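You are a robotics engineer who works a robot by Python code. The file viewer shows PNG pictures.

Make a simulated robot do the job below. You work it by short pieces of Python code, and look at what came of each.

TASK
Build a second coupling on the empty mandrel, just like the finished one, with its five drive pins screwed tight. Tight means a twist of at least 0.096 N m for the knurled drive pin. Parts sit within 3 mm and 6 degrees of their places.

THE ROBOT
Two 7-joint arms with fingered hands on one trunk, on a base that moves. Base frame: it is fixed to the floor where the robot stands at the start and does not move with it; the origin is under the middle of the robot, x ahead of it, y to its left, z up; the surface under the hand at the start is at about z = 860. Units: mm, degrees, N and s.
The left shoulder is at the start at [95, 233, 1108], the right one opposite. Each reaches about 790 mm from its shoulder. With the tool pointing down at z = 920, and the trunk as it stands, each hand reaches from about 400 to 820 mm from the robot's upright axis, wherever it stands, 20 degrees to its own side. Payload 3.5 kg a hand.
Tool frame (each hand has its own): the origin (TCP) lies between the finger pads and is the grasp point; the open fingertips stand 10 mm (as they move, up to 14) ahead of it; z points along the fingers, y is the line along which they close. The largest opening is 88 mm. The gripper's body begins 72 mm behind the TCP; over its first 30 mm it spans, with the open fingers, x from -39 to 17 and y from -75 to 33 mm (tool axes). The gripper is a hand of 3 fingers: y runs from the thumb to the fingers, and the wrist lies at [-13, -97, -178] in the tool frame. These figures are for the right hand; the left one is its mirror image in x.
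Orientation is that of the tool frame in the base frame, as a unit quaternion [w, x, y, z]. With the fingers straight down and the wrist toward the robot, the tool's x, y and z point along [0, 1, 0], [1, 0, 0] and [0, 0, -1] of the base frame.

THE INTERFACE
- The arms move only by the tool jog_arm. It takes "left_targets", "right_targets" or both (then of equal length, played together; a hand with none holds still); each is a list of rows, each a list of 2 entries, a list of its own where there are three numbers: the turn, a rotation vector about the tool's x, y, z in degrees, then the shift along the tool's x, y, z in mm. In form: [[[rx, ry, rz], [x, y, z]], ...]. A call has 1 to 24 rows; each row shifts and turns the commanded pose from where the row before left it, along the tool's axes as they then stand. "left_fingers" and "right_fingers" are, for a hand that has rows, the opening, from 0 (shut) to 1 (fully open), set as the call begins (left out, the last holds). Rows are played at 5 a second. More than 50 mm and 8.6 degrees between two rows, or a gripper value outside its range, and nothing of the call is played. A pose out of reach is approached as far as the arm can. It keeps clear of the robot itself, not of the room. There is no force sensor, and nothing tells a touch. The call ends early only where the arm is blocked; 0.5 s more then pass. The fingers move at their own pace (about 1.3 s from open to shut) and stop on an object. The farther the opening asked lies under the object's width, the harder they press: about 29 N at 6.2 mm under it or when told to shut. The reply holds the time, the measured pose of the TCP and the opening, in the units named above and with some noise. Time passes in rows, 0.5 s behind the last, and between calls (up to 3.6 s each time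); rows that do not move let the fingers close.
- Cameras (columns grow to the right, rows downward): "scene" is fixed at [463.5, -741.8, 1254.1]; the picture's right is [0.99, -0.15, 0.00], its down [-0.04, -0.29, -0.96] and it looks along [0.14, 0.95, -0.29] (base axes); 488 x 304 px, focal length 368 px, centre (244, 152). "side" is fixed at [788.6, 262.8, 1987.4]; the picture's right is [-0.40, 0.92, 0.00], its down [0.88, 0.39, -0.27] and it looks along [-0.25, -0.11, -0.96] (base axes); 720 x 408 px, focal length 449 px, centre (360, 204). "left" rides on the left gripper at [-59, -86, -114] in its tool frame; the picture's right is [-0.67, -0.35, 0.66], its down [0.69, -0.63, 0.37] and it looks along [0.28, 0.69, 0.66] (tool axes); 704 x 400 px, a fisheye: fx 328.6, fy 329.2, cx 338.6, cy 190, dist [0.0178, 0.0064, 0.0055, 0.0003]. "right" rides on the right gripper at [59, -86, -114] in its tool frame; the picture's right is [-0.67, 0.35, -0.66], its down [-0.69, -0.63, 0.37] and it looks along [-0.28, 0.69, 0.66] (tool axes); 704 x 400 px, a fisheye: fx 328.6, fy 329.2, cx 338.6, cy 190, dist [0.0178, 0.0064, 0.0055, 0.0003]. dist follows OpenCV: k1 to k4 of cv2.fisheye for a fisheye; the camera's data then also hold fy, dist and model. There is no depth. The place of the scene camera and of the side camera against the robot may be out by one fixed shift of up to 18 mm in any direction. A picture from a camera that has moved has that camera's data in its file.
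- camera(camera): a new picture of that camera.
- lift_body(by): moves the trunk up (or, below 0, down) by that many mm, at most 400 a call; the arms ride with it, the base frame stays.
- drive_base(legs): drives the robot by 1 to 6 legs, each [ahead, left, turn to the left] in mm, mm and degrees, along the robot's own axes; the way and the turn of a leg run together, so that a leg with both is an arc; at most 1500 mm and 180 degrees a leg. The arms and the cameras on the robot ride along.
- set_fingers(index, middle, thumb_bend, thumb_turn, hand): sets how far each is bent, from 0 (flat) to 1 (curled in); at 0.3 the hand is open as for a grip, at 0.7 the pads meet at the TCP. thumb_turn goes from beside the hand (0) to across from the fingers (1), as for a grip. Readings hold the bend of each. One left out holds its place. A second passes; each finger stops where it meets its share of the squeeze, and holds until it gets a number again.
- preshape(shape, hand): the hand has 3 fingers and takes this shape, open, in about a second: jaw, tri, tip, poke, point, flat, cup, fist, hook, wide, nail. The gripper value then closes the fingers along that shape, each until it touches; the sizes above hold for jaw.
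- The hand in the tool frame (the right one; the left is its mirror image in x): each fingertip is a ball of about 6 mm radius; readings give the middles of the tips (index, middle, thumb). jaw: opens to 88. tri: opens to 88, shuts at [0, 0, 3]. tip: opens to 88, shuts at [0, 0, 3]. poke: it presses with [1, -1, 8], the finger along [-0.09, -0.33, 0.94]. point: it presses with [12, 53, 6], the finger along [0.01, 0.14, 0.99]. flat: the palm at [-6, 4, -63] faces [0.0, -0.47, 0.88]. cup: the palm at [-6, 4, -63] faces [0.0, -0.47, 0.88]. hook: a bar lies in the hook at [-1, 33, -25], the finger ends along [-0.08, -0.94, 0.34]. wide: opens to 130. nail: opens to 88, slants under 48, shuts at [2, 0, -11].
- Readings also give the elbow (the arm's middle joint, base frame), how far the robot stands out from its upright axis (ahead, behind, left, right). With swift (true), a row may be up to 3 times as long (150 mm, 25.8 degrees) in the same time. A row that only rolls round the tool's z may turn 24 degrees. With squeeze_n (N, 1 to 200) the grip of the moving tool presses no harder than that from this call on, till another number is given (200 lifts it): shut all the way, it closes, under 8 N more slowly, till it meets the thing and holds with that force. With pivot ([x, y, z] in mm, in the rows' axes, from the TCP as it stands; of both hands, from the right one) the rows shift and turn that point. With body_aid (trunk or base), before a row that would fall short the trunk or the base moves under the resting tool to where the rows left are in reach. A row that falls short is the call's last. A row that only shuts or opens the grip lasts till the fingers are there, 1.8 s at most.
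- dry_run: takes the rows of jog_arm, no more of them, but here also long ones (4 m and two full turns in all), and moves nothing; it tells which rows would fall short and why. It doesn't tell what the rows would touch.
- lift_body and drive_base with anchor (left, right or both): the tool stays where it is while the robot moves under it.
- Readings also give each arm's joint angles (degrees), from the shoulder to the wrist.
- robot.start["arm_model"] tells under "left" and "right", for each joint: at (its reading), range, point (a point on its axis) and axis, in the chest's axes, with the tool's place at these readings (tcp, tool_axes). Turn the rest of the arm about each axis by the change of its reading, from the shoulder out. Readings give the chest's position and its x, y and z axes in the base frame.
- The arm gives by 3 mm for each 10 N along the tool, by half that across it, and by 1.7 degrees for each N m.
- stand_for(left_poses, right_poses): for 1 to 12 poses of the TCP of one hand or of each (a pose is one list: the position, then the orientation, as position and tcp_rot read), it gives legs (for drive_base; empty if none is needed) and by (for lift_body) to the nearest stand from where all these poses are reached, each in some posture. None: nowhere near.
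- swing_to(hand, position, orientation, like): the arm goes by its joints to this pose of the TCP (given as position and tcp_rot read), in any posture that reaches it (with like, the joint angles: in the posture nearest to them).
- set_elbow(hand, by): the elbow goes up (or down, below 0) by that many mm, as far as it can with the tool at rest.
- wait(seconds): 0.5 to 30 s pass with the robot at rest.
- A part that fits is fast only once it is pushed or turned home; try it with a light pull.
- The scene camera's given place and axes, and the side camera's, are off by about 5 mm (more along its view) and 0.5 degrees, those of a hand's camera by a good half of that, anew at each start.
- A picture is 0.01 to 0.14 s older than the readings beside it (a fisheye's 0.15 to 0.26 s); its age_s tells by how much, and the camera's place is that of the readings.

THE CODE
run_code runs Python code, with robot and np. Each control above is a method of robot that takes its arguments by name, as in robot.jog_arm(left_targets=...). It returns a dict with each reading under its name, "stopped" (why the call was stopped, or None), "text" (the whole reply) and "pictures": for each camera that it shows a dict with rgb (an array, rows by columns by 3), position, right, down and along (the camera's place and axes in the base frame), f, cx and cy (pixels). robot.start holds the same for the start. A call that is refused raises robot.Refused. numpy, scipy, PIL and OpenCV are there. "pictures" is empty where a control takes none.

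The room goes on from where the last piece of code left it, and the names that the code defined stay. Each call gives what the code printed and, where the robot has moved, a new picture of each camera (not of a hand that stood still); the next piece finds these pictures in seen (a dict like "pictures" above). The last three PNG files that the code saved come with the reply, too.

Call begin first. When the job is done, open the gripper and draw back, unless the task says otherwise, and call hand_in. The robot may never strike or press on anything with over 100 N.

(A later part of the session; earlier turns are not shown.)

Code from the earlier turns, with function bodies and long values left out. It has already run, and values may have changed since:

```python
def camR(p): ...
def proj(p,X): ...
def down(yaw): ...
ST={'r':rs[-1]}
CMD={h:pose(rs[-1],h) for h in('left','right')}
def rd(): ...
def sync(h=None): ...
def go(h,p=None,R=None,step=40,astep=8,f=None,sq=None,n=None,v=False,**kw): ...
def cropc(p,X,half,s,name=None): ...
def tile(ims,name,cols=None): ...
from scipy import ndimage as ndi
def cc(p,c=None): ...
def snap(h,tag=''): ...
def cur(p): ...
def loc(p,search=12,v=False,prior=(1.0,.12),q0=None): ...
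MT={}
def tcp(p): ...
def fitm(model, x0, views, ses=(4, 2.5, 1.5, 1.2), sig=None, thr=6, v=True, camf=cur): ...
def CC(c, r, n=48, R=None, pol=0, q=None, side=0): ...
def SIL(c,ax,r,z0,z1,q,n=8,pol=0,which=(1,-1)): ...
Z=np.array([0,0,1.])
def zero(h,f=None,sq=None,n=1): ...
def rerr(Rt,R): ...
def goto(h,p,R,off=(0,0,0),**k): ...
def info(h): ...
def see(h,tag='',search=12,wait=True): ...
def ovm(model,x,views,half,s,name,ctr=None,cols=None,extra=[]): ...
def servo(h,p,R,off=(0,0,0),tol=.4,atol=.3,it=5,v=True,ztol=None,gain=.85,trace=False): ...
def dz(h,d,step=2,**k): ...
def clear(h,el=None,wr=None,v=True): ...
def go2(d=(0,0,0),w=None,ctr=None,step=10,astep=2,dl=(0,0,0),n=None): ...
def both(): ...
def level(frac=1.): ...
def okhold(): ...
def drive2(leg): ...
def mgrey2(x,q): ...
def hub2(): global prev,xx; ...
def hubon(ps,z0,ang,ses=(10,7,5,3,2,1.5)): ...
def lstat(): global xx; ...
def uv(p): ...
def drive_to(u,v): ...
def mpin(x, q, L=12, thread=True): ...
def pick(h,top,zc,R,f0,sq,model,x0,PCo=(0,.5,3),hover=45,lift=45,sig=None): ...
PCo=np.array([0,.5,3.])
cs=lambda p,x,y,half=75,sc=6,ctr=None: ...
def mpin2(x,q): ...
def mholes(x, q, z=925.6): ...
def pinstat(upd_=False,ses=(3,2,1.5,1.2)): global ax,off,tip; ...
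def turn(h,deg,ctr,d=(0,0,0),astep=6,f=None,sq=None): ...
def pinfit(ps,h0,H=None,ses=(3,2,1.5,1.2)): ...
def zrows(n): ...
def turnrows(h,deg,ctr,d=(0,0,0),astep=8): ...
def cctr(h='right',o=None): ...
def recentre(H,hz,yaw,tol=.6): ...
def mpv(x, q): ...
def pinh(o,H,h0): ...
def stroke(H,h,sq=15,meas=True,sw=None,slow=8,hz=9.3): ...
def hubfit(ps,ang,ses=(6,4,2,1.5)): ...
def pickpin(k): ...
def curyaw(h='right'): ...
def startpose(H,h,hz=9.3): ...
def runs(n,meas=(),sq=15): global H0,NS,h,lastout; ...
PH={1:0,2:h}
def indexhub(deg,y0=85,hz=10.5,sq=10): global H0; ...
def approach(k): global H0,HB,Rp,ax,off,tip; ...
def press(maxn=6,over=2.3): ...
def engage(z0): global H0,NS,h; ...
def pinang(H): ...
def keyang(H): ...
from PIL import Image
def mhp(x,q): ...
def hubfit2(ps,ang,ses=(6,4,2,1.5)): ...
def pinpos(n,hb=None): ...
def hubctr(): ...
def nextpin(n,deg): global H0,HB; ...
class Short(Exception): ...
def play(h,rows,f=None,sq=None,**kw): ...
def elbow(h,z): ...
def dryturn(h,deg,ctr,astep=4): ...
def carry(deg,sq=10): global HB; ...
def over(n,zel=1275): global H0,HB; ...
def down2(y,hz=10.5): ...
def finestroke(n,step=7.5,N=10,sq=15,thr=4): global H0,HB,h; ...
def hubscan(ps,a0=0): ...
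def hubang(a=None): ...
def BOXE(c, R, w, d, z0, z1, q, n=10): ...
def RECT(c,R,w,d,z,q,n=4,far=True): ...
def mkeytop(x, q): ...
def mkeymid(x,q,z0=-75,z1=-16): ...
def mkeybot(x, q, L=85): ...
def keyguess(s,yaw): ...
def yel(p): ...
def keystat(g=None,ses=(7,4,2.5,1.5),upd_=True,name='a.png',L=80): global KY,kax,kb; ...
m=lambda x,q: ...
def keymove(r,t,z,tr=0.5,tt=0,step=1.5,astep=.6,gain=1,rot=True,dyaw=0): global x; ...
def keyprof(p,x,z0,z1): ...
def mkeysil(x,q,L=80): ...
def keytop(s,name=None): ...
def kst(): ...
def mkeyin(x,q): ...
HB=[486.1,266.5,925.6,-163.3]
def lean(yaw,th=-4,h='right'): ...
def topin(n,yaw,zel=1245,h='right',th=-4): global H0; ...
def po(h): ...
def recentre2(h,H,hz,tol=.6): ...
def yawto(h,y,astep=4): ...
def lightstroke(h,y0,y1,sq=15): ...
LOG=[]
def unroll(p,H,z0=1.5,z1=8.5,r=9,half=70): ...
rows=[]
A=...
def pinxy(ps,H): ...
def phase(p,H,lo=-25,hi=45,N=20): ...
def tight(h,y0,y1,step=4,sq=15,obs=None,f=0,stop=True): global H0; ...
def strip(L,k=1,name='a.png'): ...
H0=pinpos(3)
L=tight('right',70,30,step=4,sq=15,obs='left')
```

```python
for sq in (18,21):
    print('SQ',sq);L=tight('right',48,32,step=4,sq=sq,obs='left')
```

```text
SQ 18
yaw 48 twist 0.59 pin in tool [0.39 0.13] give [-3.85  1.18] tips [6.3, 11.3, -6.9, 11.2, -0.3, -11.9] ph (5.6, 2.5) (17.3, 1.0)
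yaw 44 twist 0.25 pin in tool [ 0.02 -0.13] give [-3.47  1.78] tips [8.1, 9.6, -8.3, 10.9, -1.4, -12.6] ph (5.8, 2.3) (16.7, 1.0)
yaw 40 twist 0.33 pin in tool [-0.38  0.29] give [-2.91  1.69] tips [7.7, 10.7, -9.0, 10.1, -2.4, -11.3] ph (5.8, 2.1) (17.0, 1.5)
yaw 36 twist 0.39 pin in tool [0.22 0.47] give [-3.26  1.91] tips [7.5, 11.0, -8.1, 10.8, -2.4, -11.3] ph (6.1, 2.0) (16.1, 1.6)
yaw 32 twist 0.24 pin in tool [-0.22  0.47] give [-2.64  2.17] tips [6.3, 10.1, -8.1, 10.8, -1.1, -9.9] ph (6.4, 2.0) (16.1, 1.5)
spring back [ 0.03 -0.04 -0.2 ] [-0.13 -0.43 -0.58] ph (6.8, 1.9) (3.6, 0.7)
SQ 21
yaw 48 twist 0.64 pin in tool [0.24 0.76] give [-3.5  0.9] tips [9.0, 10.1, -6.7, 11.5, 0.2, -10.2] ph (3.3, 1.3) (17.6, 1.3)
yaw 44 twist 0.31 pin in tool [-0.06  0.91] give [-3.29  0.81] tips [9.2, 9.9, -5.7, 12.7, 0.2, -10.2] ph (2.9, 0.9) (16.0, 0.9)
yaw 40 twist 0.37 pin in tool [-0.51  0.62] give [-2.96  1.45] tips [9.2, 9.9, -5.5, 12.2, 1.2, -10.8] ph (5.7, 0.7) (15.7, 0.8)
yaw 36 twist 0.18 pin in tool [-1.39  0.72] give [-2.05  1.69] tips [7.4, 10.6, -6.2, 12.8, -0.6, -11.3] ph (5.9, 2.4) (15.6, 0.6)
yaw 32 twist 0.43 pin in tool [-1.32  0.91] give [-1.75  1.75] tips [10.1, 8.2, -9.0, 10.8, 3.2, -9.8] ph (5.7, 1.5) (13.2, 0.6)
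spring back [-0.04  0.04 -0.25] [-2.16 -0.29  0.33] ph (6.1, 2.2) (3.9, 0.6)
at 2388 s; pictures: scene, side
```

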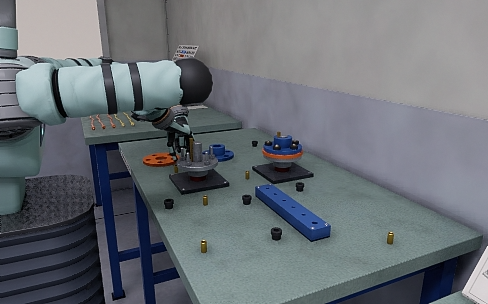

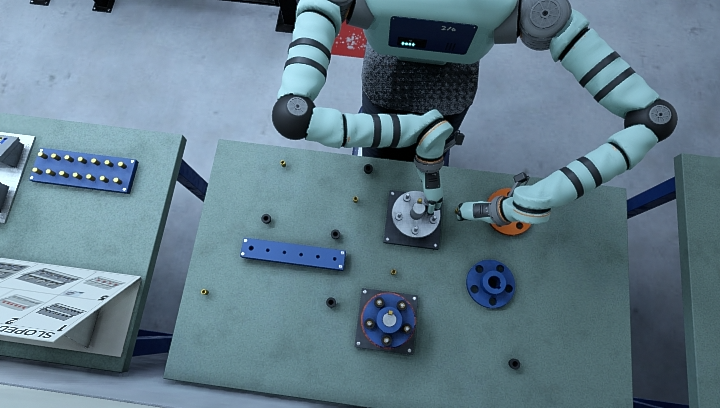

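```python
def nip(h,y0,sq,deg=10,obs=None,hz=9.8):
    global H0
    yawto(h,y0);e=recentre2(h,H0,hz)
    zero(h,.2,sq,n=2)
    play(h,zrows(4)+turnrows(h,-deg,cctr(h,po(h)),astep=2.5),0,sq)
    s=snap(h,'');tp=np.array(ST['r'][h+'_fingertips'])
    zero(h,.33,sq,n=4);loc(s,12);a,Ra=tcp(s);s2=see(h);o=see(obs,wait=False) if obs else None;H0=pinxy([s2]+([o] if obs else []),H0)
    w=rerr(tcp(s2)[1],Ra)
    print('sq',sq,'torque %.3f'%(-w[2]/1.7),'spring',w,Ra.T@(tcp(s2)[0]-a),'tips',tp[:,:2].ravel().tolist(),'ph',phase(o,H0) if obs else '',phase(s2,H0,-30,30))
    return -w[2]/1.7,s,s2,o
for sq in(20,20,24,24): r_=nip('right',44,sq,obs='left')
```

```text
sq 20 torque 0.126 spring [-0.05  0.07 -0.21] [-1.09  0.04 -0.39] tips [7.3, 12.8, -7.4, 13.2, -1.1, -10.8] ph (5.3, 1.9) (1.6, 0.4)
sq 20 torque 0.576 spring [-0.08 -0.   -0.98] [ 0.04 -0.3   0.11] tips [8.0, 9.1, -7.7, 12.0, -2.6, -11.0] ph (4.1, 2.0) (0.6, 0.5)
sq 24 torque 0.899 spring [-0.06  0.03 -1.53] [-0.3   0.65 -0.38] tips [6.9, 11.2, -7.6, 11.8, -1.2, -10.0] ph (4.0, 2.1) (0.4, 0.6)
sq 24 torque 0.224 spring [-0.01  0.03 -0.38] [-1.1   0.05  0.06] tips [8.0, 10.0, -7.2, 11.7, -1.0, -11.6] ph (5.0, 1.7) (0.3, 0.4)
at 2423 s; pictures: scene, side
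```

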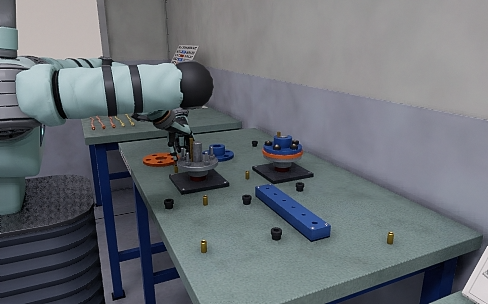

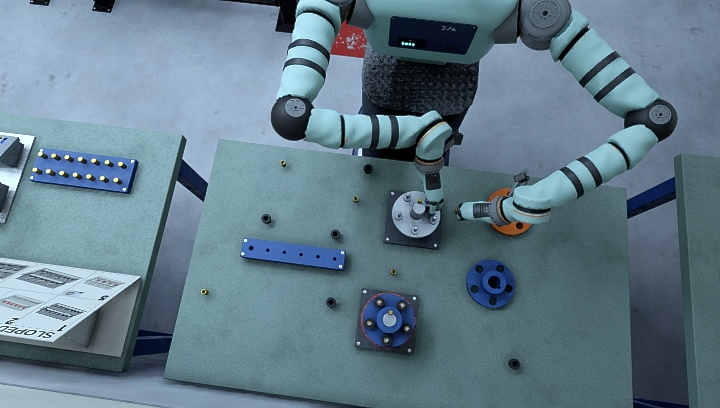

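```python
def nip(h,y0,sq,deg=10,obs=None,hz=9.8):
    global H0
    yawto(h,y0);e=recentre2(h,H0,hz)
    zero(h,.2,sq,n=2)
    play(h,zrows(4)+turnrows(h,-deg,cctr(h,po(h)),astep=2.5)+zrows(2),0,sq)
    s=snap(h,'');tp=np.array(ST['r'][h+'_fingertips'])
    zero(h,.33,sq,n=4);loc(s,12);a,Ra=tcp(s);s2=see(h);o=see(obs,wait=False) if obs else None;H0=pinxy([s2]+([o] if obs else []),H0)
    w=rerr(tcp(s2)[1],Ra)
    print('sq',sq,'torque %.3f'%(-w[2]/1.7),'spring',w,Ra.T@(tcp(s2)[0]-a),'tips',tp[:,:2].ravel().tolist(),'ph',phase(o,H0) if obs else '',phase(s2,H0,-30,30))
    return -w[2]/1.7,s,s2,o
PH[3]=.05
def leave(h='right'):
    dz(h,40,5);dz(h,40,8)
def lower(h,y,th=-4):
    global H0
    s=see(h);H0=pinxy([s],H0);print('pin',H0)
    dz(h,-35,4);s=servo(h,H0+[0,0,10],lean(y,th,h),po(h),tol=.8,ztol=.6,it=3,gain=.7);info(h);H0=pinxy([s],H0);return s
yawto('right',50);leave()
s=topin(2,24);s=lower('right',24);clear('right')
```

```text
right w 28.1 tips [[6.8, 20.9, 3.8], [-7.5, 19.7, 3.2], [0.5, -22.6, 3.0]] q [109.6, 28.5, -84.0, 99.6, 94.0, -97.2, 119.4] elbow [453.4, -13.3, 1243.9]
servo right 2 e [ 0.26 -0.02  0.44] w [-0.09 -0.1  -0.22] n 79
pin [485.79 311.15 925.6 ]
servo right 3 e [-0.02  0.32 -0.62] w [0.18 0.31 0.25] n 44
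right w 28.1 tips [[6.8, 20.9, 3.8], [-7.5, 19.7, 3.2], [0.5, -22.6, 3.0]] q [102.3, 24.1, -88.7, 98.1, 83.7, -93.7, 122.1] elbow [458.1, -2.1, 1198.9]
right elbow [ 458.1   -2.1 1198.9] clear [(89, 'cam', 'hubpins'), (93, 'fore', 'key'), (99, 'cam', 'key'), (106, 'cam', 'mandrel')]
at 2442 s; pictures: scene, right, side
```

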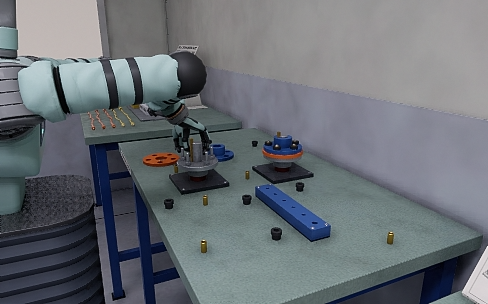

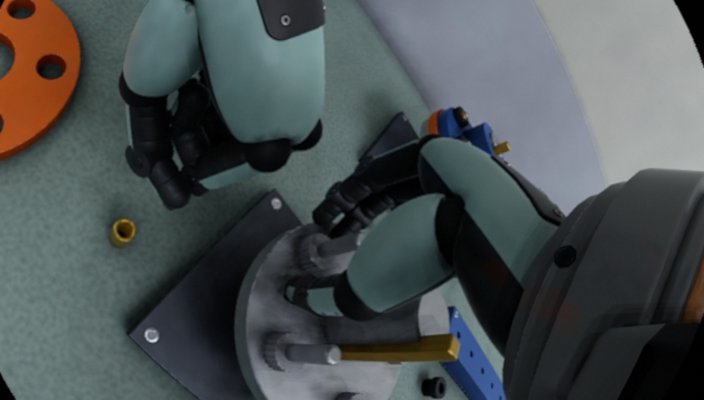

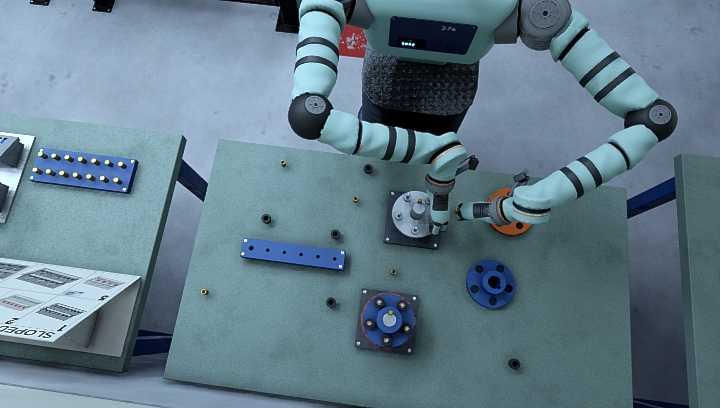

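```python
for sq,dg in((15,22),(15,22)): r_=nip('right',32,sq,deg=dg)
for sq in(20,23,23): r_=nip('right',28,sq)
```

```text
sq 15 torque 0.116 spring [-0.02 -0.05 -0.2 ] [-2.81 -0.48 -0.99] tips [8.0, 5.7, -7.6, 17.1, 0.4, -6.4] ph  (5.9, 0.4)
sq 15 torque 0.363 spring [-0.1   0.08 -0.62] [-4.02 -0.67  1.18] tips [6.4, 4.8, -8.8, 17.2, 0.4, -4.4] ph  (6.4, 0.3)
sq 20 torque 0.007 spring [-0.16 -0.44 -0.01] [-1.74 -0.59 -0.56] tips [8.5, -1.2, -7.5, 17.5, -0.1, -4.3] ph  (15.4, 0.4)
sq 23 torque 0.098 spring [-0.33  0.19 -0.17] [-3.93 -2.89  1.52] tips [6.6, 7.3, -2.1, 13.2, 4.1, 3.4] ph  (10.5, 0.3)
sq 23 torque 0.154 spring [-0.07  0.17 -0.26] [-3.08 -1.23  1.81] tips [4.7, 2.2, -3.4, 14.7, -0.1, -4.4] ph  (15.1, 0.2)
at 2491 s; pictures: scene, right, side
```

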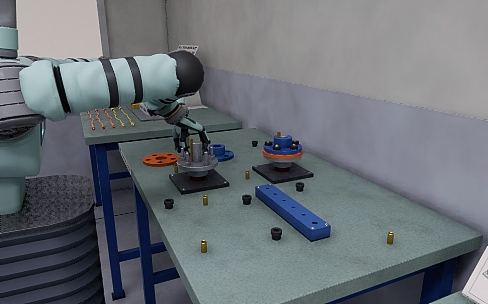

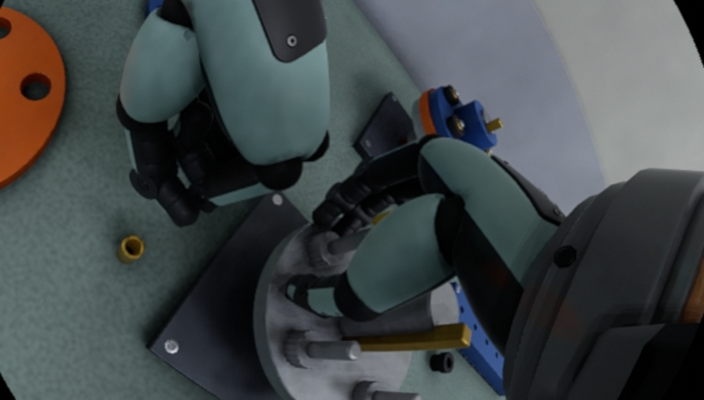

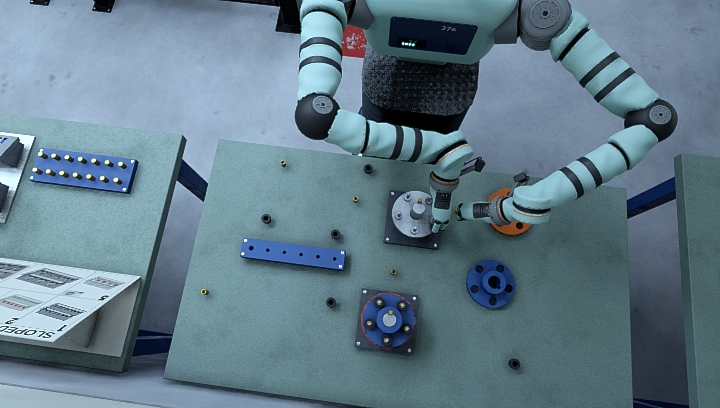

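```python
print(H0,pinpos(2))
s=see('right');o=see('left',wait=False);hb=hubfit2([s,o],HB[3],ses=(4,2,1.5));print(hb,pinpos(2,hb),s['n']);a,Ra=tcp(s);print(Ra.T@(pinpos(2,hb)+[0,0,9.6]-a))
ovm(mhp,hb,[s,o],110,3,'b.png')
```

```text
[481.27 313.43 925.6 ] [485.56 310.45 925.6 ]
[ 486.05  266.64  925.94 -164.73] [488.15 310.54 925.6 ] 39
[-4.75  6.67  3.69]
at 2491 s; pictures: scene, side, b.png
```

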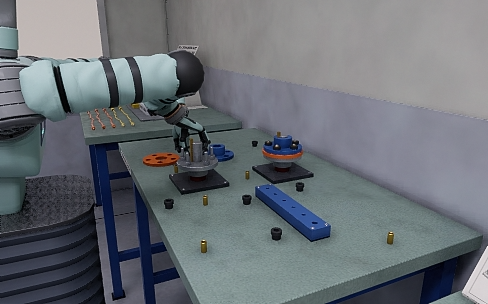

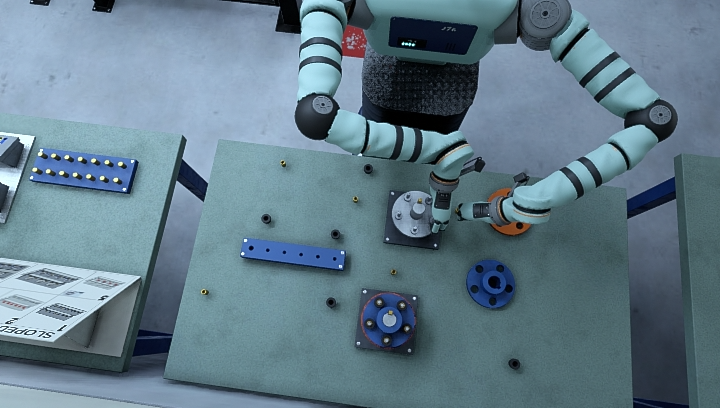

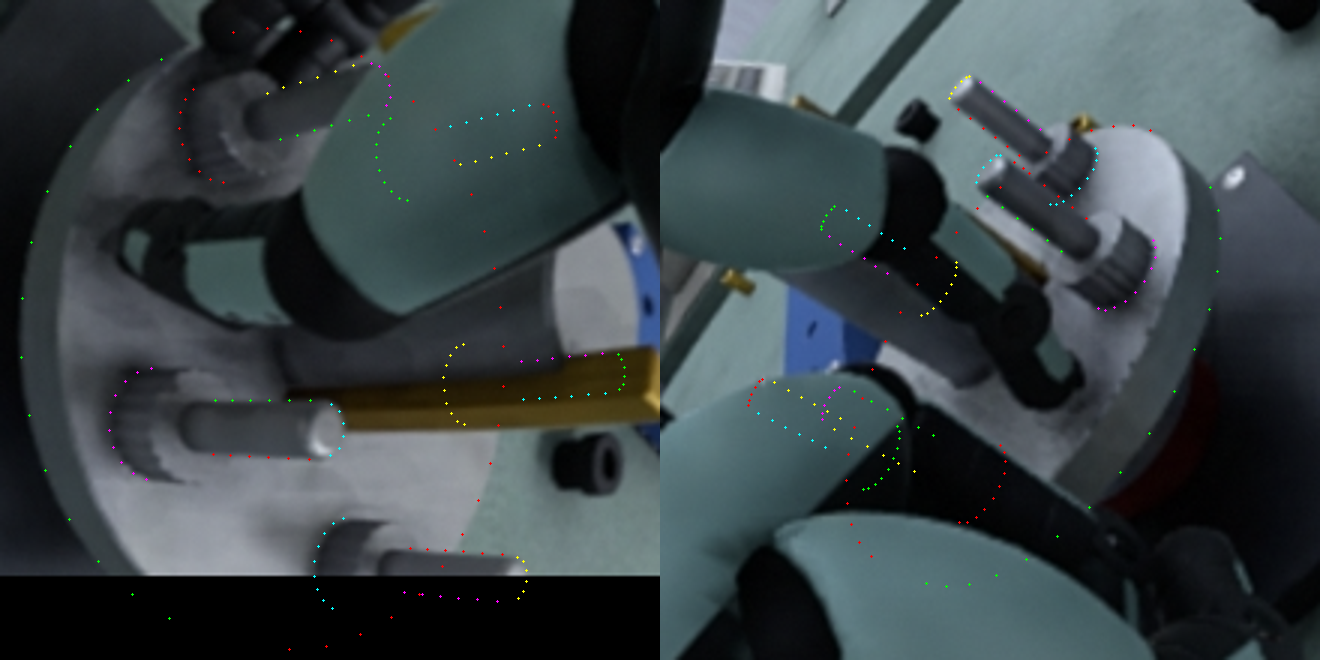

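```python
HB=[486.05,266.6,925.6,-164.6]
def nip(h,y0,sq,deg=10,obs=None,hz=9.8):
    yawto(h,y0);e=recentre2(h,H0,hz)
    zero(h,.2,sq,n=2)
    play(h,zrows(4)+turnrows(h,-deg,cctr(h,po(h)),astep=2.5)+zrows(3),0,sq)
    s=snap(h,'');tp=np.array(ST['r'][h+'_fingertips'])
    zero(h,.33,sq,n=4);loc(s,12);a,Ra=tcp(s);s2=see(h);o=see(obs,wait=False) if obs else None
    w=rerr(tcp(s2)[1],Ra)
    print('sq',sq,'torque %.3f'%(-w[2]/1.7),'spring',w,Ra.T@(tcp(s2)[0]-a),'tips',tp[:,:2].ravel().tolist(),'n',s['n'],'ph',phase(o,H0) if obs else '',phase(s2,H0,-30,30))
    ok=abs(tp[2,1]+11.5)<3 and abs(tp[0,1]-tp[1,1])<5 and abs(tp[2,0])<4
    if not ok:print('  ODD GRIP')
    return -w[2]/1.7,s,s2,o,ok
def lower(h,y,th=-4):
    dz(h,-35,4);s=servo(h,H0+[0,0,10],lean(y,th,h),po(h),tol=.8,ztol=.6,it=3,gain=.7);info(h);return s
H0=pinpos(2);yawto('right',28)
s=servo('right',H0+[0,0,10],lean(28),PCo,tol=.8,ztol=.6,it=4,gain=.7)
for sq,dg in((15,20),(15,20)):
    r_=nip('right',32,sq,deg=dg)
    if not r_[4]:break
```

```text
servo right 2 e [-0.52 -0.29  0.1 ] w [-0.2   0.16  0.12] n 45
sq 15 torque 0.117 spring [-0.08  0.03 -0.2 ] [-1.7  -0.09 -0.2 ] tips [8.1, 8.6, -8.2, 11.8, -2.1, -10.6] n 37 ph  (1.1, 0.7)
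sq 15 torque 0.062 spring [-0.11  0.12 -0.11] [-0.52 -0.47  0.15] tips [7.8, 11.4, -8.2, 10.8, -2.3, -11.6] n 36 ph  (16.6, 0.8)
at 2515 s; pictures: scene, right, side
```

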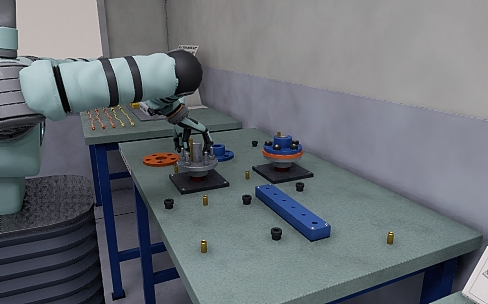

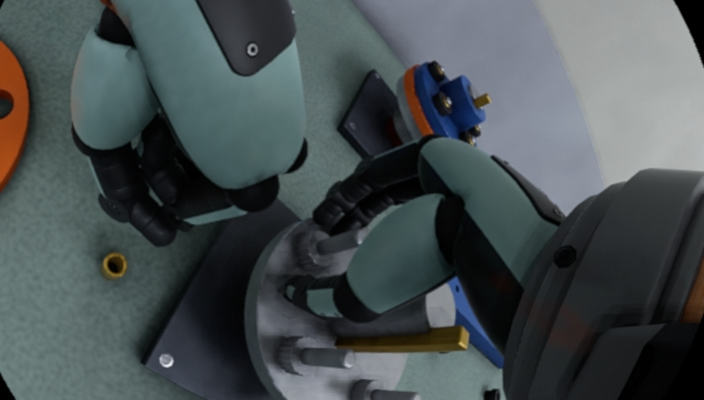

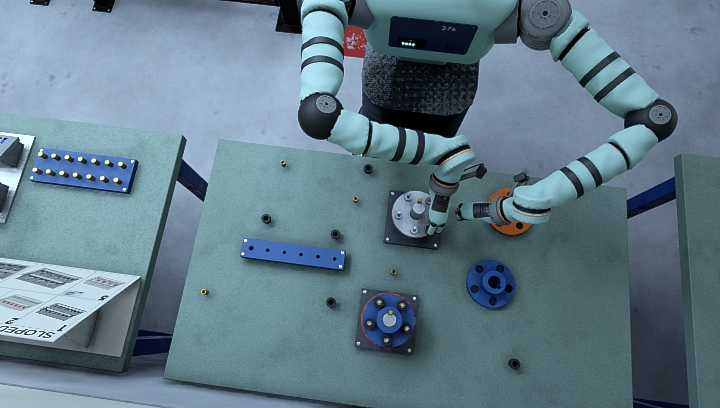

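```python
rd();sync('left');print(CMD['left'][0],curyaw('left'))
LP0=(CMD['left'][0].copy(),CMD['left'][1].copy())
go('left',CMD['left'][0]+[48,34,6],step=10);info('left');clear('left')
o=see('left');s=see('right');print(o['n'],s['n']);hb=hubfit2([s,o],HB[3],ses=(4,2,1.5));print(hb)
L=tight('right',30,10,step=4,sq=15,obs='left');strip(L)
cropc(L[-2][1],proj(cur(L[-2][1]),H0+[0,0,10])[0],70,5,'b.png')
```

```text
[441.1 381.8 914.1] -69.13379746133
left w 0.0 tips [[-4.1, -4.2, -48.8], [8.3, -6.2, -48.0], [-15.8, 14.7, -16.5]] q [77.5, 63.4, -73.6, 90.7, 135.0, -63.7, -36.2] elbow [199.9, 613.2, 1153.1]
left elbow [ 199.9  613.2 1153.1] clear [(126, 'cam', 'table'), (159, 'cam', 'hubpins'), (161, 'fore', 'blue'), (162, 'cam', 'blue')]
125 103
[ 485.86  266.49  925.95 -166.21]
yaw 30 twist 0.37 pin in tool [-1.94  1.85] give [-2.07  1.25] tips [7.0, 10.4, -7.9, 13.1, -1.1, -9.2] ph (3.3, 1.6) (11.5, 1.1)
yaw 26 twist 0.41 pin in tool [-2.19  1.61] give [-1.72  1.92] tips [6.8, 9.8, -7.9, 13.1, -0.4, -10.8] ph (3.7, 1.4) (12.0, 1.3)
yaw 22 twist 0.54 pin in tool [-2.22  1.72] give [-1.51  2.08] tips [6.8, 9.8, -6.4, 13.7, -0.4, -10.8] ph (4.1, 1.1) (12.4, 1.1)
yaw 18 twist 0.26 pin in tool [-1.9   1.85] give [-1.79  2.35] tips [6.8, 9.8, -7.2, 14.0, -0.2, -10.8] ph (4.3, 1.2) (12.5, 0.6)
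yaw 14 twist 0.11 pin in tool [-2.07  1.89] give [-1.2   2.27] tips [6.8, 9.8, -8.3, 13.9, -0.5, -10.6] ph (4.2, 0.8) (9.9, 0.6)
yaw 10 twist 0.33 pin in tool [-3.03  2.23] give [-0.19  2.53] tips [7.7, 8.8, -6.5, 13.9, 2.1, -9.6] ph (6.9, 0.7) (5.8, 0.6)
spring back [-0.1   0.15 -0.18] [-2.05 -0.99  0.46] ph (4.2, 0.6) (0.8, 0.8)
at 2536 s; pictures: scene, left, side, a.png, b.png
```

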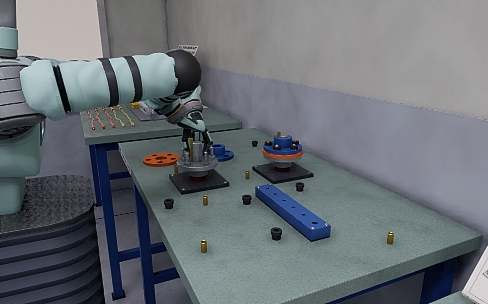

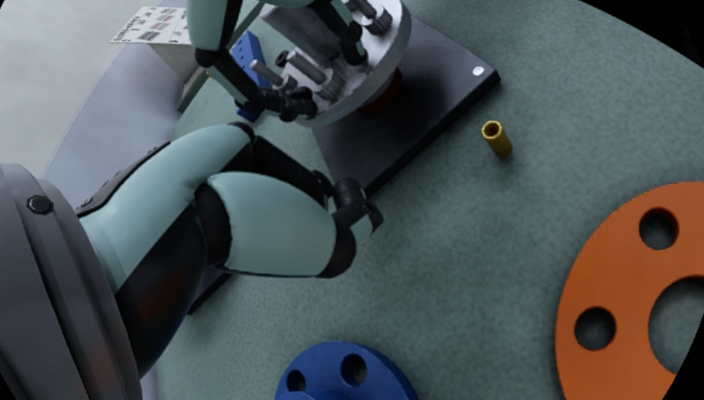

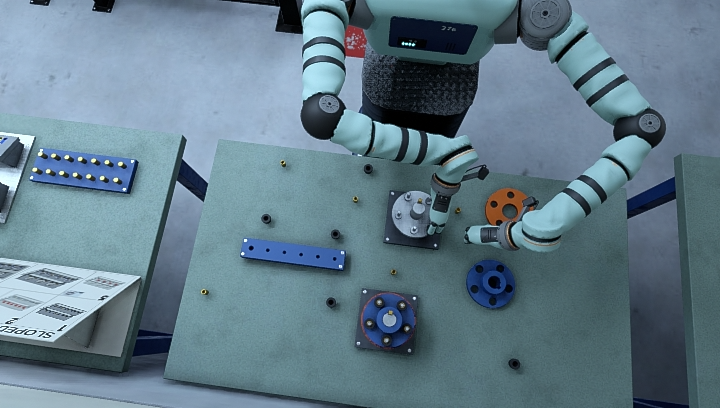

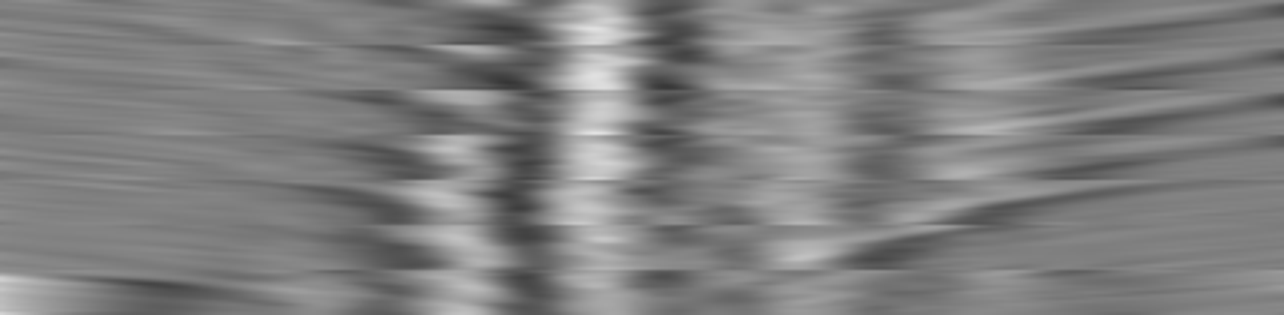

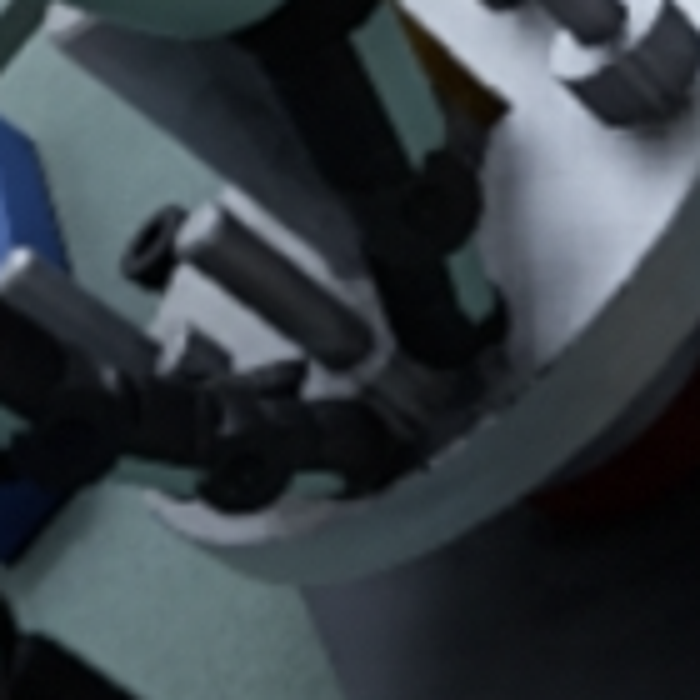

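```python
print(H0)
def upH(h='right',obs='left',n=None):
    global H0
    s=see(h);o=see(obs,wait=False);hb=hubfit2([s,o],HB[3],ses=(4,2,1.5));HB[3]=hb[3];Hh=pinpos(n,hb);Hp=pinxy([s,o],Hh);print('hub',hb,'pin',Hh[:2],Hp[:2])
    H0=(Hh+Hp)/2 if np.linalg.norm(Hh-Hp)<1.2 else Hh
for sq in(18,21,24,24):
    upH(n=2);r_=nip('right',28,sq,obs='left')
    if not r_[4]:break
```

```text
[489.87 310.14 925.6 ]
hub [ 485.79  266.5   925.93 -166.82] pin [489.48 310.3 ] [489.86 310.12]
sq 18 torque 0.048 spring [-0.05  0.02 -0.08] [-0.45  1.1  -0.77] tips [6.8, 12.5, -7.1, 13.3, -1.8, -10.2] n 100 ph (3.8, 0.8) (14.8, 0.4)
hub [ 486.15  266.45  925.98 -166.48] pin [489.59 310.26] [489.94 310.17]
sq 21 torque 0.007 spring [-0.06  0.09 -0.01] [-1.14  0.18  0.34] tips [7.1, 10.6, -5.9, 12.7, -1.3, -10.7] n 101 ph (4.5, 0.7) (15.3, 0.5)
hub [ 485.96  266.5   925.92 -166.58] pin [489.48 310.31] [489.87 310.14]
sq 24 torque 0.008 spring [-0.01  0.07 -0.01] [0.13 0.59 0.14] tips [7.3, 10.5, -7.1, 11.4, -1.1, -11.0] n 97 ph (4.3, 0.9) (17.1, 0.4)
hub [ 486.    266.45  925.94 -166.72] pin [489.62 310.25] [489.9 310.2]
sq 24 torque 0.018 spring [-0.02  0.07 -0.03] [-0.16  0.14 -0.36] tips [6.7, 9.9, -7.7, 11.7, -2.7, -11.0] n 96 ph (4.1, 0.9) (15.9, 0.5)
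at 2574 s; pictures: scene, right, side
```

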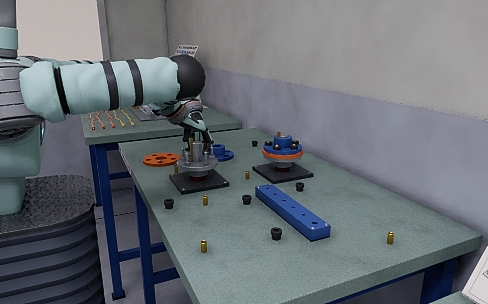

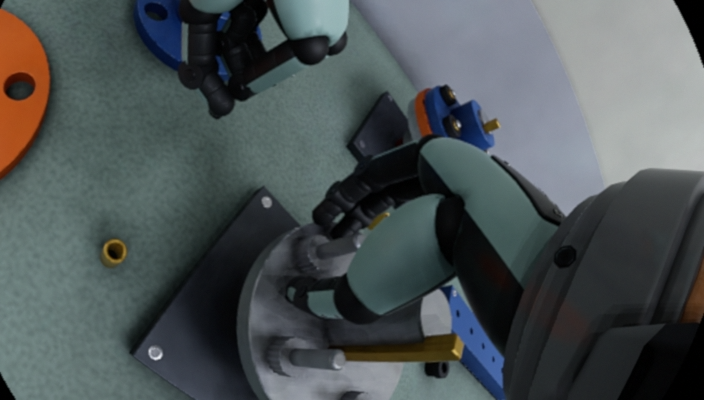

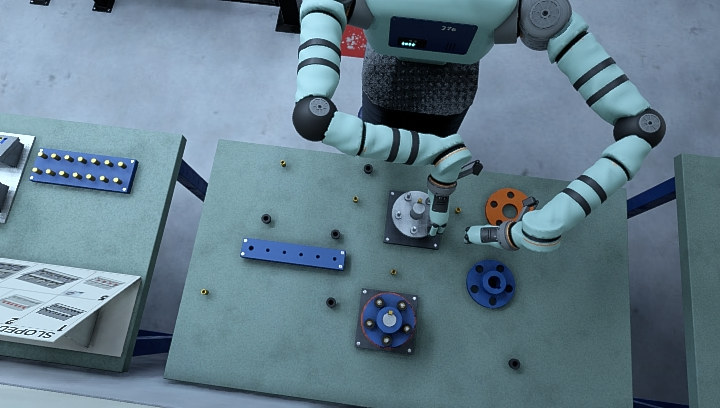

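```python
PH[2]=.05
leave()
M0=np.array([486.1,266.45,0]);Rm_=down(106.2)
goto('right',M0+[0,0,1022],down(60),PCo,step=10,astep=4,f=.55)
goto('right',M0+[0,0,1015],Rm_,PCo,step=10,astep=4);info('right')
if ST['r']['right_elbow'][2]>1280:elbow('right',1240)
s=servo('right',M0+[0,0,1012],Rm_,PCo,tol=.8,ztol=2,it=3);assert np.linalg.norm(s['e'])<3
dz('right',-36,4);s=servo('right',M0+[0,0,975],Rm_,PCo,tol=.6,ztol=1.2,it=3);info('right')
def give():
    s=see('right');a,Ra=tcp(s);return (a+Ra@PCo)[2],(CMD['right'][0]-a)[2]
print('free',give());dz('right',-2,.5);print('free down',give());dz('right',2,.5);print('free up',give())
zero('right',0,20,n=6);info('right');print('closed',give())
for i in range(7):
    dz('right',-2,.7);z,g=give();print('down %.2f %.2f'%(z,g),np.array(ST['r']['right_fingertips']).ravel().tolist())
zero('right',.55,20,n=4);print('open',give())
```

```text
right w 47.0 tips [[6.5, 29.9, 2.7], [-8.0, 30.2, 3.5], [0.3, -30.2, 1.3]] q [84.7, 40.7, -58.6, 95.3, 119.6, -77.3, 0.8] elbow [472.5, -110.0, 1143.6]
servo right 1 e [ 0.3  -0.21  1.07] w [ 0.03 -0.11 -0.16] n 136
servo right 2 e [-0.16 -0.43 -0.14] w [ 0.04 -0.12 -0.18] n 118
right w 47.0 tips [[6.5, 29.9, 2.7], [-8.0, 30.2, 3.5], [0.3, -30.2, 1.3]] q [80.8, 38.5, -59.8, 93.8, 116.5, -75.4, -2.2] elbow [469.1, -105.6, 1119.6]
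free (np.float64(975.072162464865), np.float64(2.2282475005374636))
free down (np.float64(973.2953387482905), np.float64(2.005102896909875))
free up (np.float64(975.4033357932824), np.float64(1.8970365801235403))
right w 21.6 tips [[7.0, 16.9, 2.3], [-8.9, 16.2, 3.2], [-0.1, -17.8, 1.8]] q [80.9, 38.4, -59.8, 93.6, 116.6, -75.4, -2.4] elbow [470.6, -102.0, 1118.7]
closed (np.float64(975.1959567378576), np.float64(2.1045647942589767))
down 974.83 0.47 [7.0, 16.9, 2.3, -9.4, 17.2, 2.6, -0.8, -18.0, 1.9]
down 974.40 -1.10 [7.0, 16.9, 2.3, -9.2, 16.0, 2.9, -0.8, -18.0, 1.9]
down 974.17 -2.87 [7.0, 16.9, 2.3, -9.2, 16.0, 2.9, -0.8, -18.0, 1.9]
down 973.62 -4.31 [7.0, 16.9, 2.3, -9.2, 16.0, 2.9, -0.8, -18.0, 1.9]
down 972.78 -5.48 [7.0, 16.9, 2.3, -9.2, 16.0, 2.9, -0.8, -18.0, 1.9]
down 971.00 -5.70 [7.0, 16.9, 2.3, -9.2, 16.0, 2.9, -0.8, -18.0, 1.9]
down 970.06 -6.76 [7.0, 16.9, 2.3, -7.8, 15.9, 2.2, -0.8, -18.0, 1.9]
FELL SHORT? [-1.1  2.9  7.8] [ 0.37 -0.18 -0.  ] clock: 2606.9
left_position: [490.5, 413.9, 920.7]
left_tcp_rot: [-0.001, 0.983, 0.181, 0.002]
left_gripper_width: 0.0
left_shape: fist
left_bend: [1.0, 1.0, 0.86, 0.85]
left_fingertips: [[-4.1, -4.2, -48.8], [8.3, -6.2, -48.0], [-15.8, 14.7, -16.5]]
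left_joint angles: [77.5, 63.4, -73.6, 90.6, 135.
Traceback (most recent call last):
  File "code161", line 15, in <module>
    zero('right',.55,20,n=4);print('open',give())
    ~~~~^^^^^^^^^^^^^^^^^^^^
  File "code23", line 4, in zero
    def zero(h,f=None,sq=None,n=1): return play(h,[[[0,0,0],[0,0,0]]]*n,f,sq)
                                           ~~~~^^^^^^^^^^^^^^^^^^^^^^^^^^^^^^
  File "code115", line 17, in play
    print('FELL SHORT?',d1-d0,w1-w0,r['text'][:300]);sync(h);raise Short('pose off')
                                                             ^^^^^^^^^^^^^^^^^^^^^^^
Short: pose off
at 2607 s; pictures: scene, right, side
```

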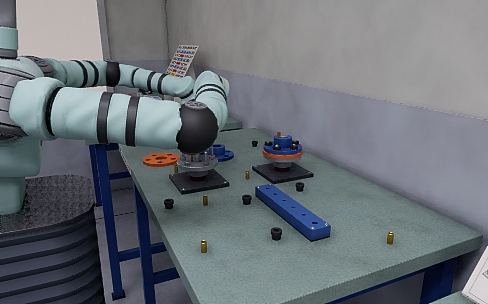

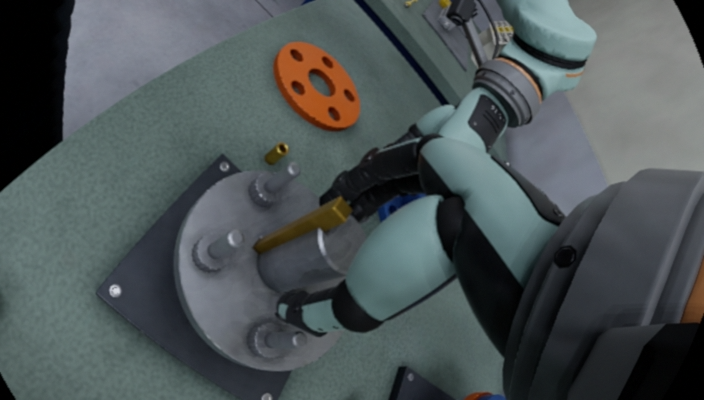

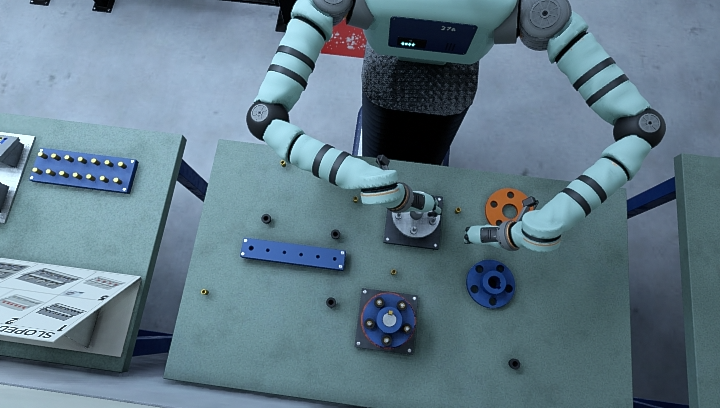

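```python
def pinlat(p,H):
    q=cur(p);d=q['position']-H;e=np.array([-d[1],d[0],0]);e/=np.linalg.norm(e)
    m=lambda x,q:SIL(H+e*x[0],Z,4,14,28,q,10)
    return H+e*fitm(m,[0],[p],ses=(3,1.5),sig=[.8],thr=3,v=False)[0]
def upH(h='right',obs='left',n=None):
    global H0
    s=see(h);o=see(obs,wait=False);hb=hubfit2([s,o],HB[3],ses=(4,2,1.5));assert -169<hb[3]<-159,hb
    HB[3]=hb[3];H0=pinpos(n,[486.05,266.5,925.6,hb[3]]);print('hub',hb)
def tight(h,y0,y1,n_,step=4,sq=15,obs=None):
    yawto(h,y0);e=recentre2(h,H0,9.6);zero(h,0,sq,n=5);L=[]
    n=int(round((y0-y1)/step))
    for i in range(n+1):
        if i:turn(h,-(y0-y1)/n,cctr(h,po(h)),astep=2)
        s=see(h);a,Ra=tcp(s);o=see(obs,wait=False) if obs else None;tp=np.array(ST['r'][h+'_fingertips']);w=rerr(CMD[h][1],Ra)
        Hs=pinlat(s,H0);Ho=pinlat(o,H0) if obs else None;L.append((s,o,curyaw(h),w[2],Hs,Ho))
        print('yaw %.0f twist %.2f give %s tips %s'%(curyaw(h),w[2],(Ra.T@(a-CMD[h][0]))[:2],tp[:,:2].ravel().tolist()),'ph',phase(o,Ho) if obs else '',phase(s,Hs,-30,30))
        if abs(tp[2,0])>5:break
    zero(h,.33,sq,n=4);s2=see(h);print('spring back',rerr(tcp(s2)[1],Ra),Ra.T@(tcp(s2)[0]-a));LOG.append(L)
    return L
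def strip(L,name='a.png'):
    ims=[]
    for k in(0,1):
        if L[0][k] is None:continue
        rows=[]
        for l in L:
            A,U=unroll(l[k],l[4+k],half=60);U=U-ndi.gaussian_filter1d(U,14,axis=1);rows.append(np.clip(128+U*10,0,255))
        ims.append(Image.fromarray(np.vstack(rows).astype(np.uint8)).resize((241*3,len(rows)*15*3),Image.BICUBIC).convert('RGB'))
    tile(ims,name,2)
dz('right',55,6);info('right');HB[3]=-166.4
s=topin(1,95,th=2);clear('right');upH(n=1);s=lower('right',95,th=2);clear('right');upH(n=1)
```

```text
right w 47.8 tips [[8.2, 29.7, 3.3], [-7.1, 30.0, 3.2], [0.2, -30.9, 2.2]] q [85.3, 39.9, -58.4, 93.5, 121.6, -78.6, 0.1] elbow [474.1, -105.7, 1150.8]
right w 47.8 tips [[8.2, 29.7, 3.3], [-7.1, 30.0, 3.2], [0.2, -30.9, 2.2]] q [86.7, 37.8, -59.8, 85.5, 117.9, -76.0, 5.4] elbow [473.4, -91.1, 1150.9]
servo right 1 e [ 0.51 -0.15 -0.45] w [-0.05  0.05  0.04] n 116
right elbow [ 470.7  -94.6 1125.7] clear [(94, 'cam', 'key'), (101, 'cam', 'mandrel'), (105, 'cam', 'hubpins'), (144, 'fore', 'key')]
hub [ 486.37  266.53  925.88 -166.66]
servo right 3 e [0.75 0.59 0.31] w [-0.07  0.01  0.04] n 77
right w 47.8 tips [[8.2, 29.7, 3.3], [-7.1, 30.0, 3.2], [0.2, -30.9, 2.2]] q [78.3, 35.7, -61.5, 85.4, 109.4, -69.9, 0.5] elbow [471.3, -96.0, 1102.9]
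right elbow [ 471.3  -96.  1102.9] clear [(68, 'cam', 'key'), (71, 'cam', 'hubpins'), (73, 'cam', 'mandrel'), (115, 'fore', 'hubpins')]
hub [ 486.4   266.49  925.87 -166.62]
at 2622 s; pictures: scene, right, side
```

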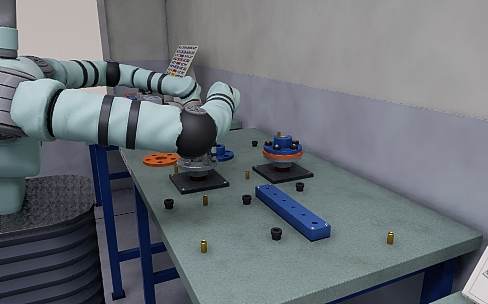

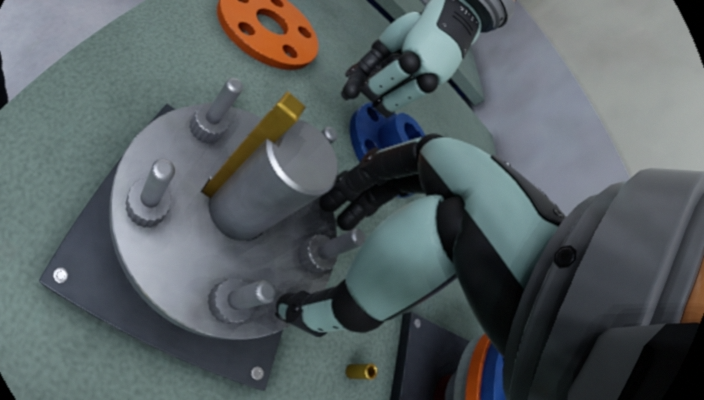

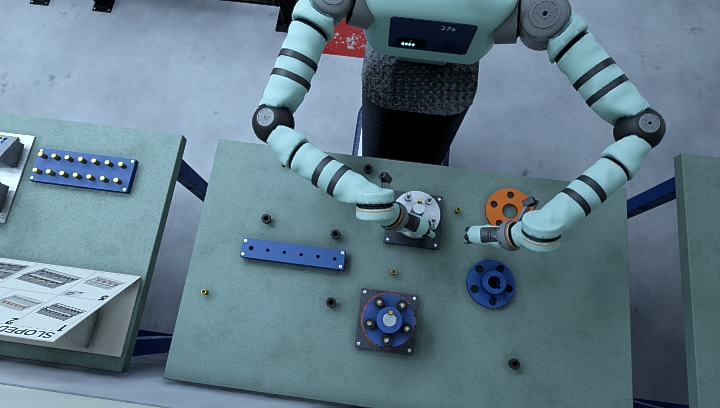

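```python
zero('right',.33,15,n=3)
L=tight('right',112,80,1,step=4,sq=15);strip(L)
```

```text
yaw 112 twist 0.10 give [0.92 3.43] tips [7.1, 11.2, -8.0, 11.8, -0.3, -12.0] ph  (7.1, 0.6)
yaw 108 twist 0.09 give [0.88 2.96] tips [8.7, 11.6, -7.3, 12.2, 0.5, -11.1] ph  (7.2, 0.9)
yaw 104 twist -0.01 give [1.22 3.22] tips [6.9, 10.8, -7.6, 12.7, 0.1, -12.5] ph  (3.9, 0.8)
yaw 100 twist -0.05 give [1.54 3.13] tips [8.5, 11.2, -7.6, 12.7, 0.1, -12.5] ph  (17.8, 0.5)
yaw 96 twist 0.11 give [1.32 2.85] tips [6.2, 10.6, -7.6, 12.7, -0.2, -10.6] ph  (13.6, 0.6)
yaw 92 twist 0.01 give [1.78 3.29] tips [7.5, 10.8, -8.1, 11.1, 0.5, -12.2] ph  (9.1, 0.8)
yaw 88 twist -0.01 give [2.01 2.91] tips [7.5, 10.8, -8.1, 11.1, 0.5, -12.2] ph  (5.5, 0.9)
yaw 84 twist 0.33 give [1.81 2.81] tips [7.5, 10.8, -8.1, 11.1, 0.5, -12.2] ph  (2.3, 1.2)
yaw 80 twist 0.19 give [2.03 2.52] tips [7.5, 10.8, -7.5, 12.3, 0.5, -12.2] ph  (17.4, 1.5)
spring back [-0.06  0.02 -0.01] [-0.83 -0.86 -0.48]
at 2642 s; pictures: scene, right, side, a.png
```

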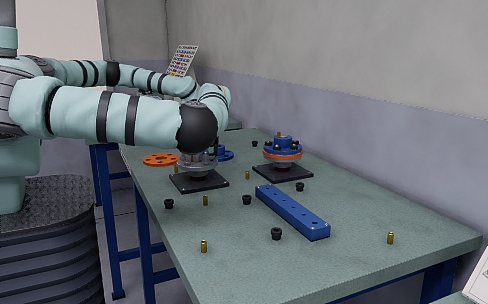

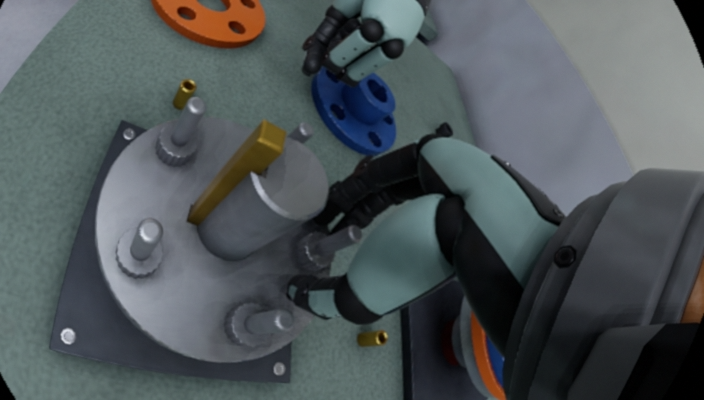

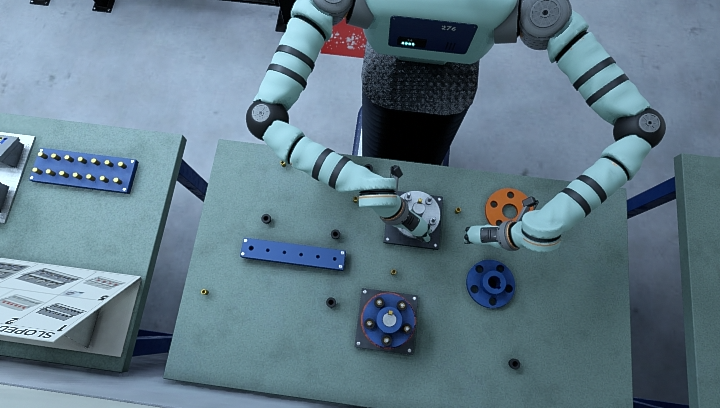

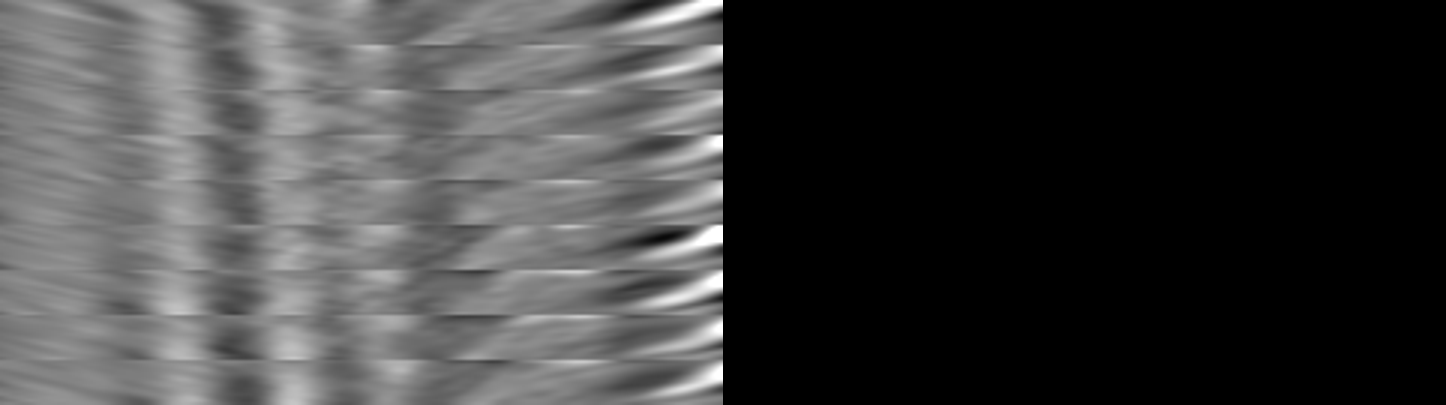

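```python
def track(L,k=0):
    ph=[(phase(l[0],l[4],-30,30) if k==0 else phase(l[1],l[5]))[0] for l in L];d=(np.diff(ph)+11)%18-11;return np.round(d,1)
def seatit(h,y0,y1,n_,obs=None,maxn=5,k=0):
    import io,contextlib
    for i in range(maxn):
        buf=io.StringIO()
        with contextlib.redirect_stdout(buf):L=tight(h,y0,y1,n_,step=6,sq=15,obs=obs)
        d=track(L,k);t=buf.getvalue().strip().split('\n');print('knurl steps',d,t[-2],t[-1])
        if len(L)<round((y0-y1)/6)+1:print(buf.getvalue());return L
        if abs(d[-3:].sum())<5:print('seated');return L
    return L
L=seatit('right',122,74,1,maxn=3);strip(L)
```

```text
knurl steps [-4.3 -5.2 -6.2 -4.  -6.  -5.8 -5.7 -7.4] yaw 74 twist 0.02 give [2.63 2.33] tips [7.2, 10.3, -8.6, 8.6, -0.7, -13.5] ph  (9.1, 1.1) spring back [-0.08 -0.08 -0.03] [-1.69 -0.13 -0.82]
knurl steps [-4.5 -3.2 -4.1 -4.4 -5.8 -1.7 -3.8 -4. ] yaw 74 twist -0.21 give [2.61 2.36] tips [7.2, 10.0, -8.8, 10.6, -0.3, -12.9] ph  (7.5, 1.1) spring back [-0.02  0.02 -0.25] [-1.35 -0.1   0.22]
knurl steps [-0.3 -0.8 -1.2 -2.5 -2.9 -2.8  6.3  4.2] yaw 74 twist -0.08 give [6.63 2.18] tips [6.9, 6.0, -5.9, 13.0, 1.4, -9.5] ph  (8.8, 1.1) spring back [-0.07 -0.15 -0.05] [-4.69  0.22 -0.62]
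at 2704 s; pictures: scene, right, side, a.png
```

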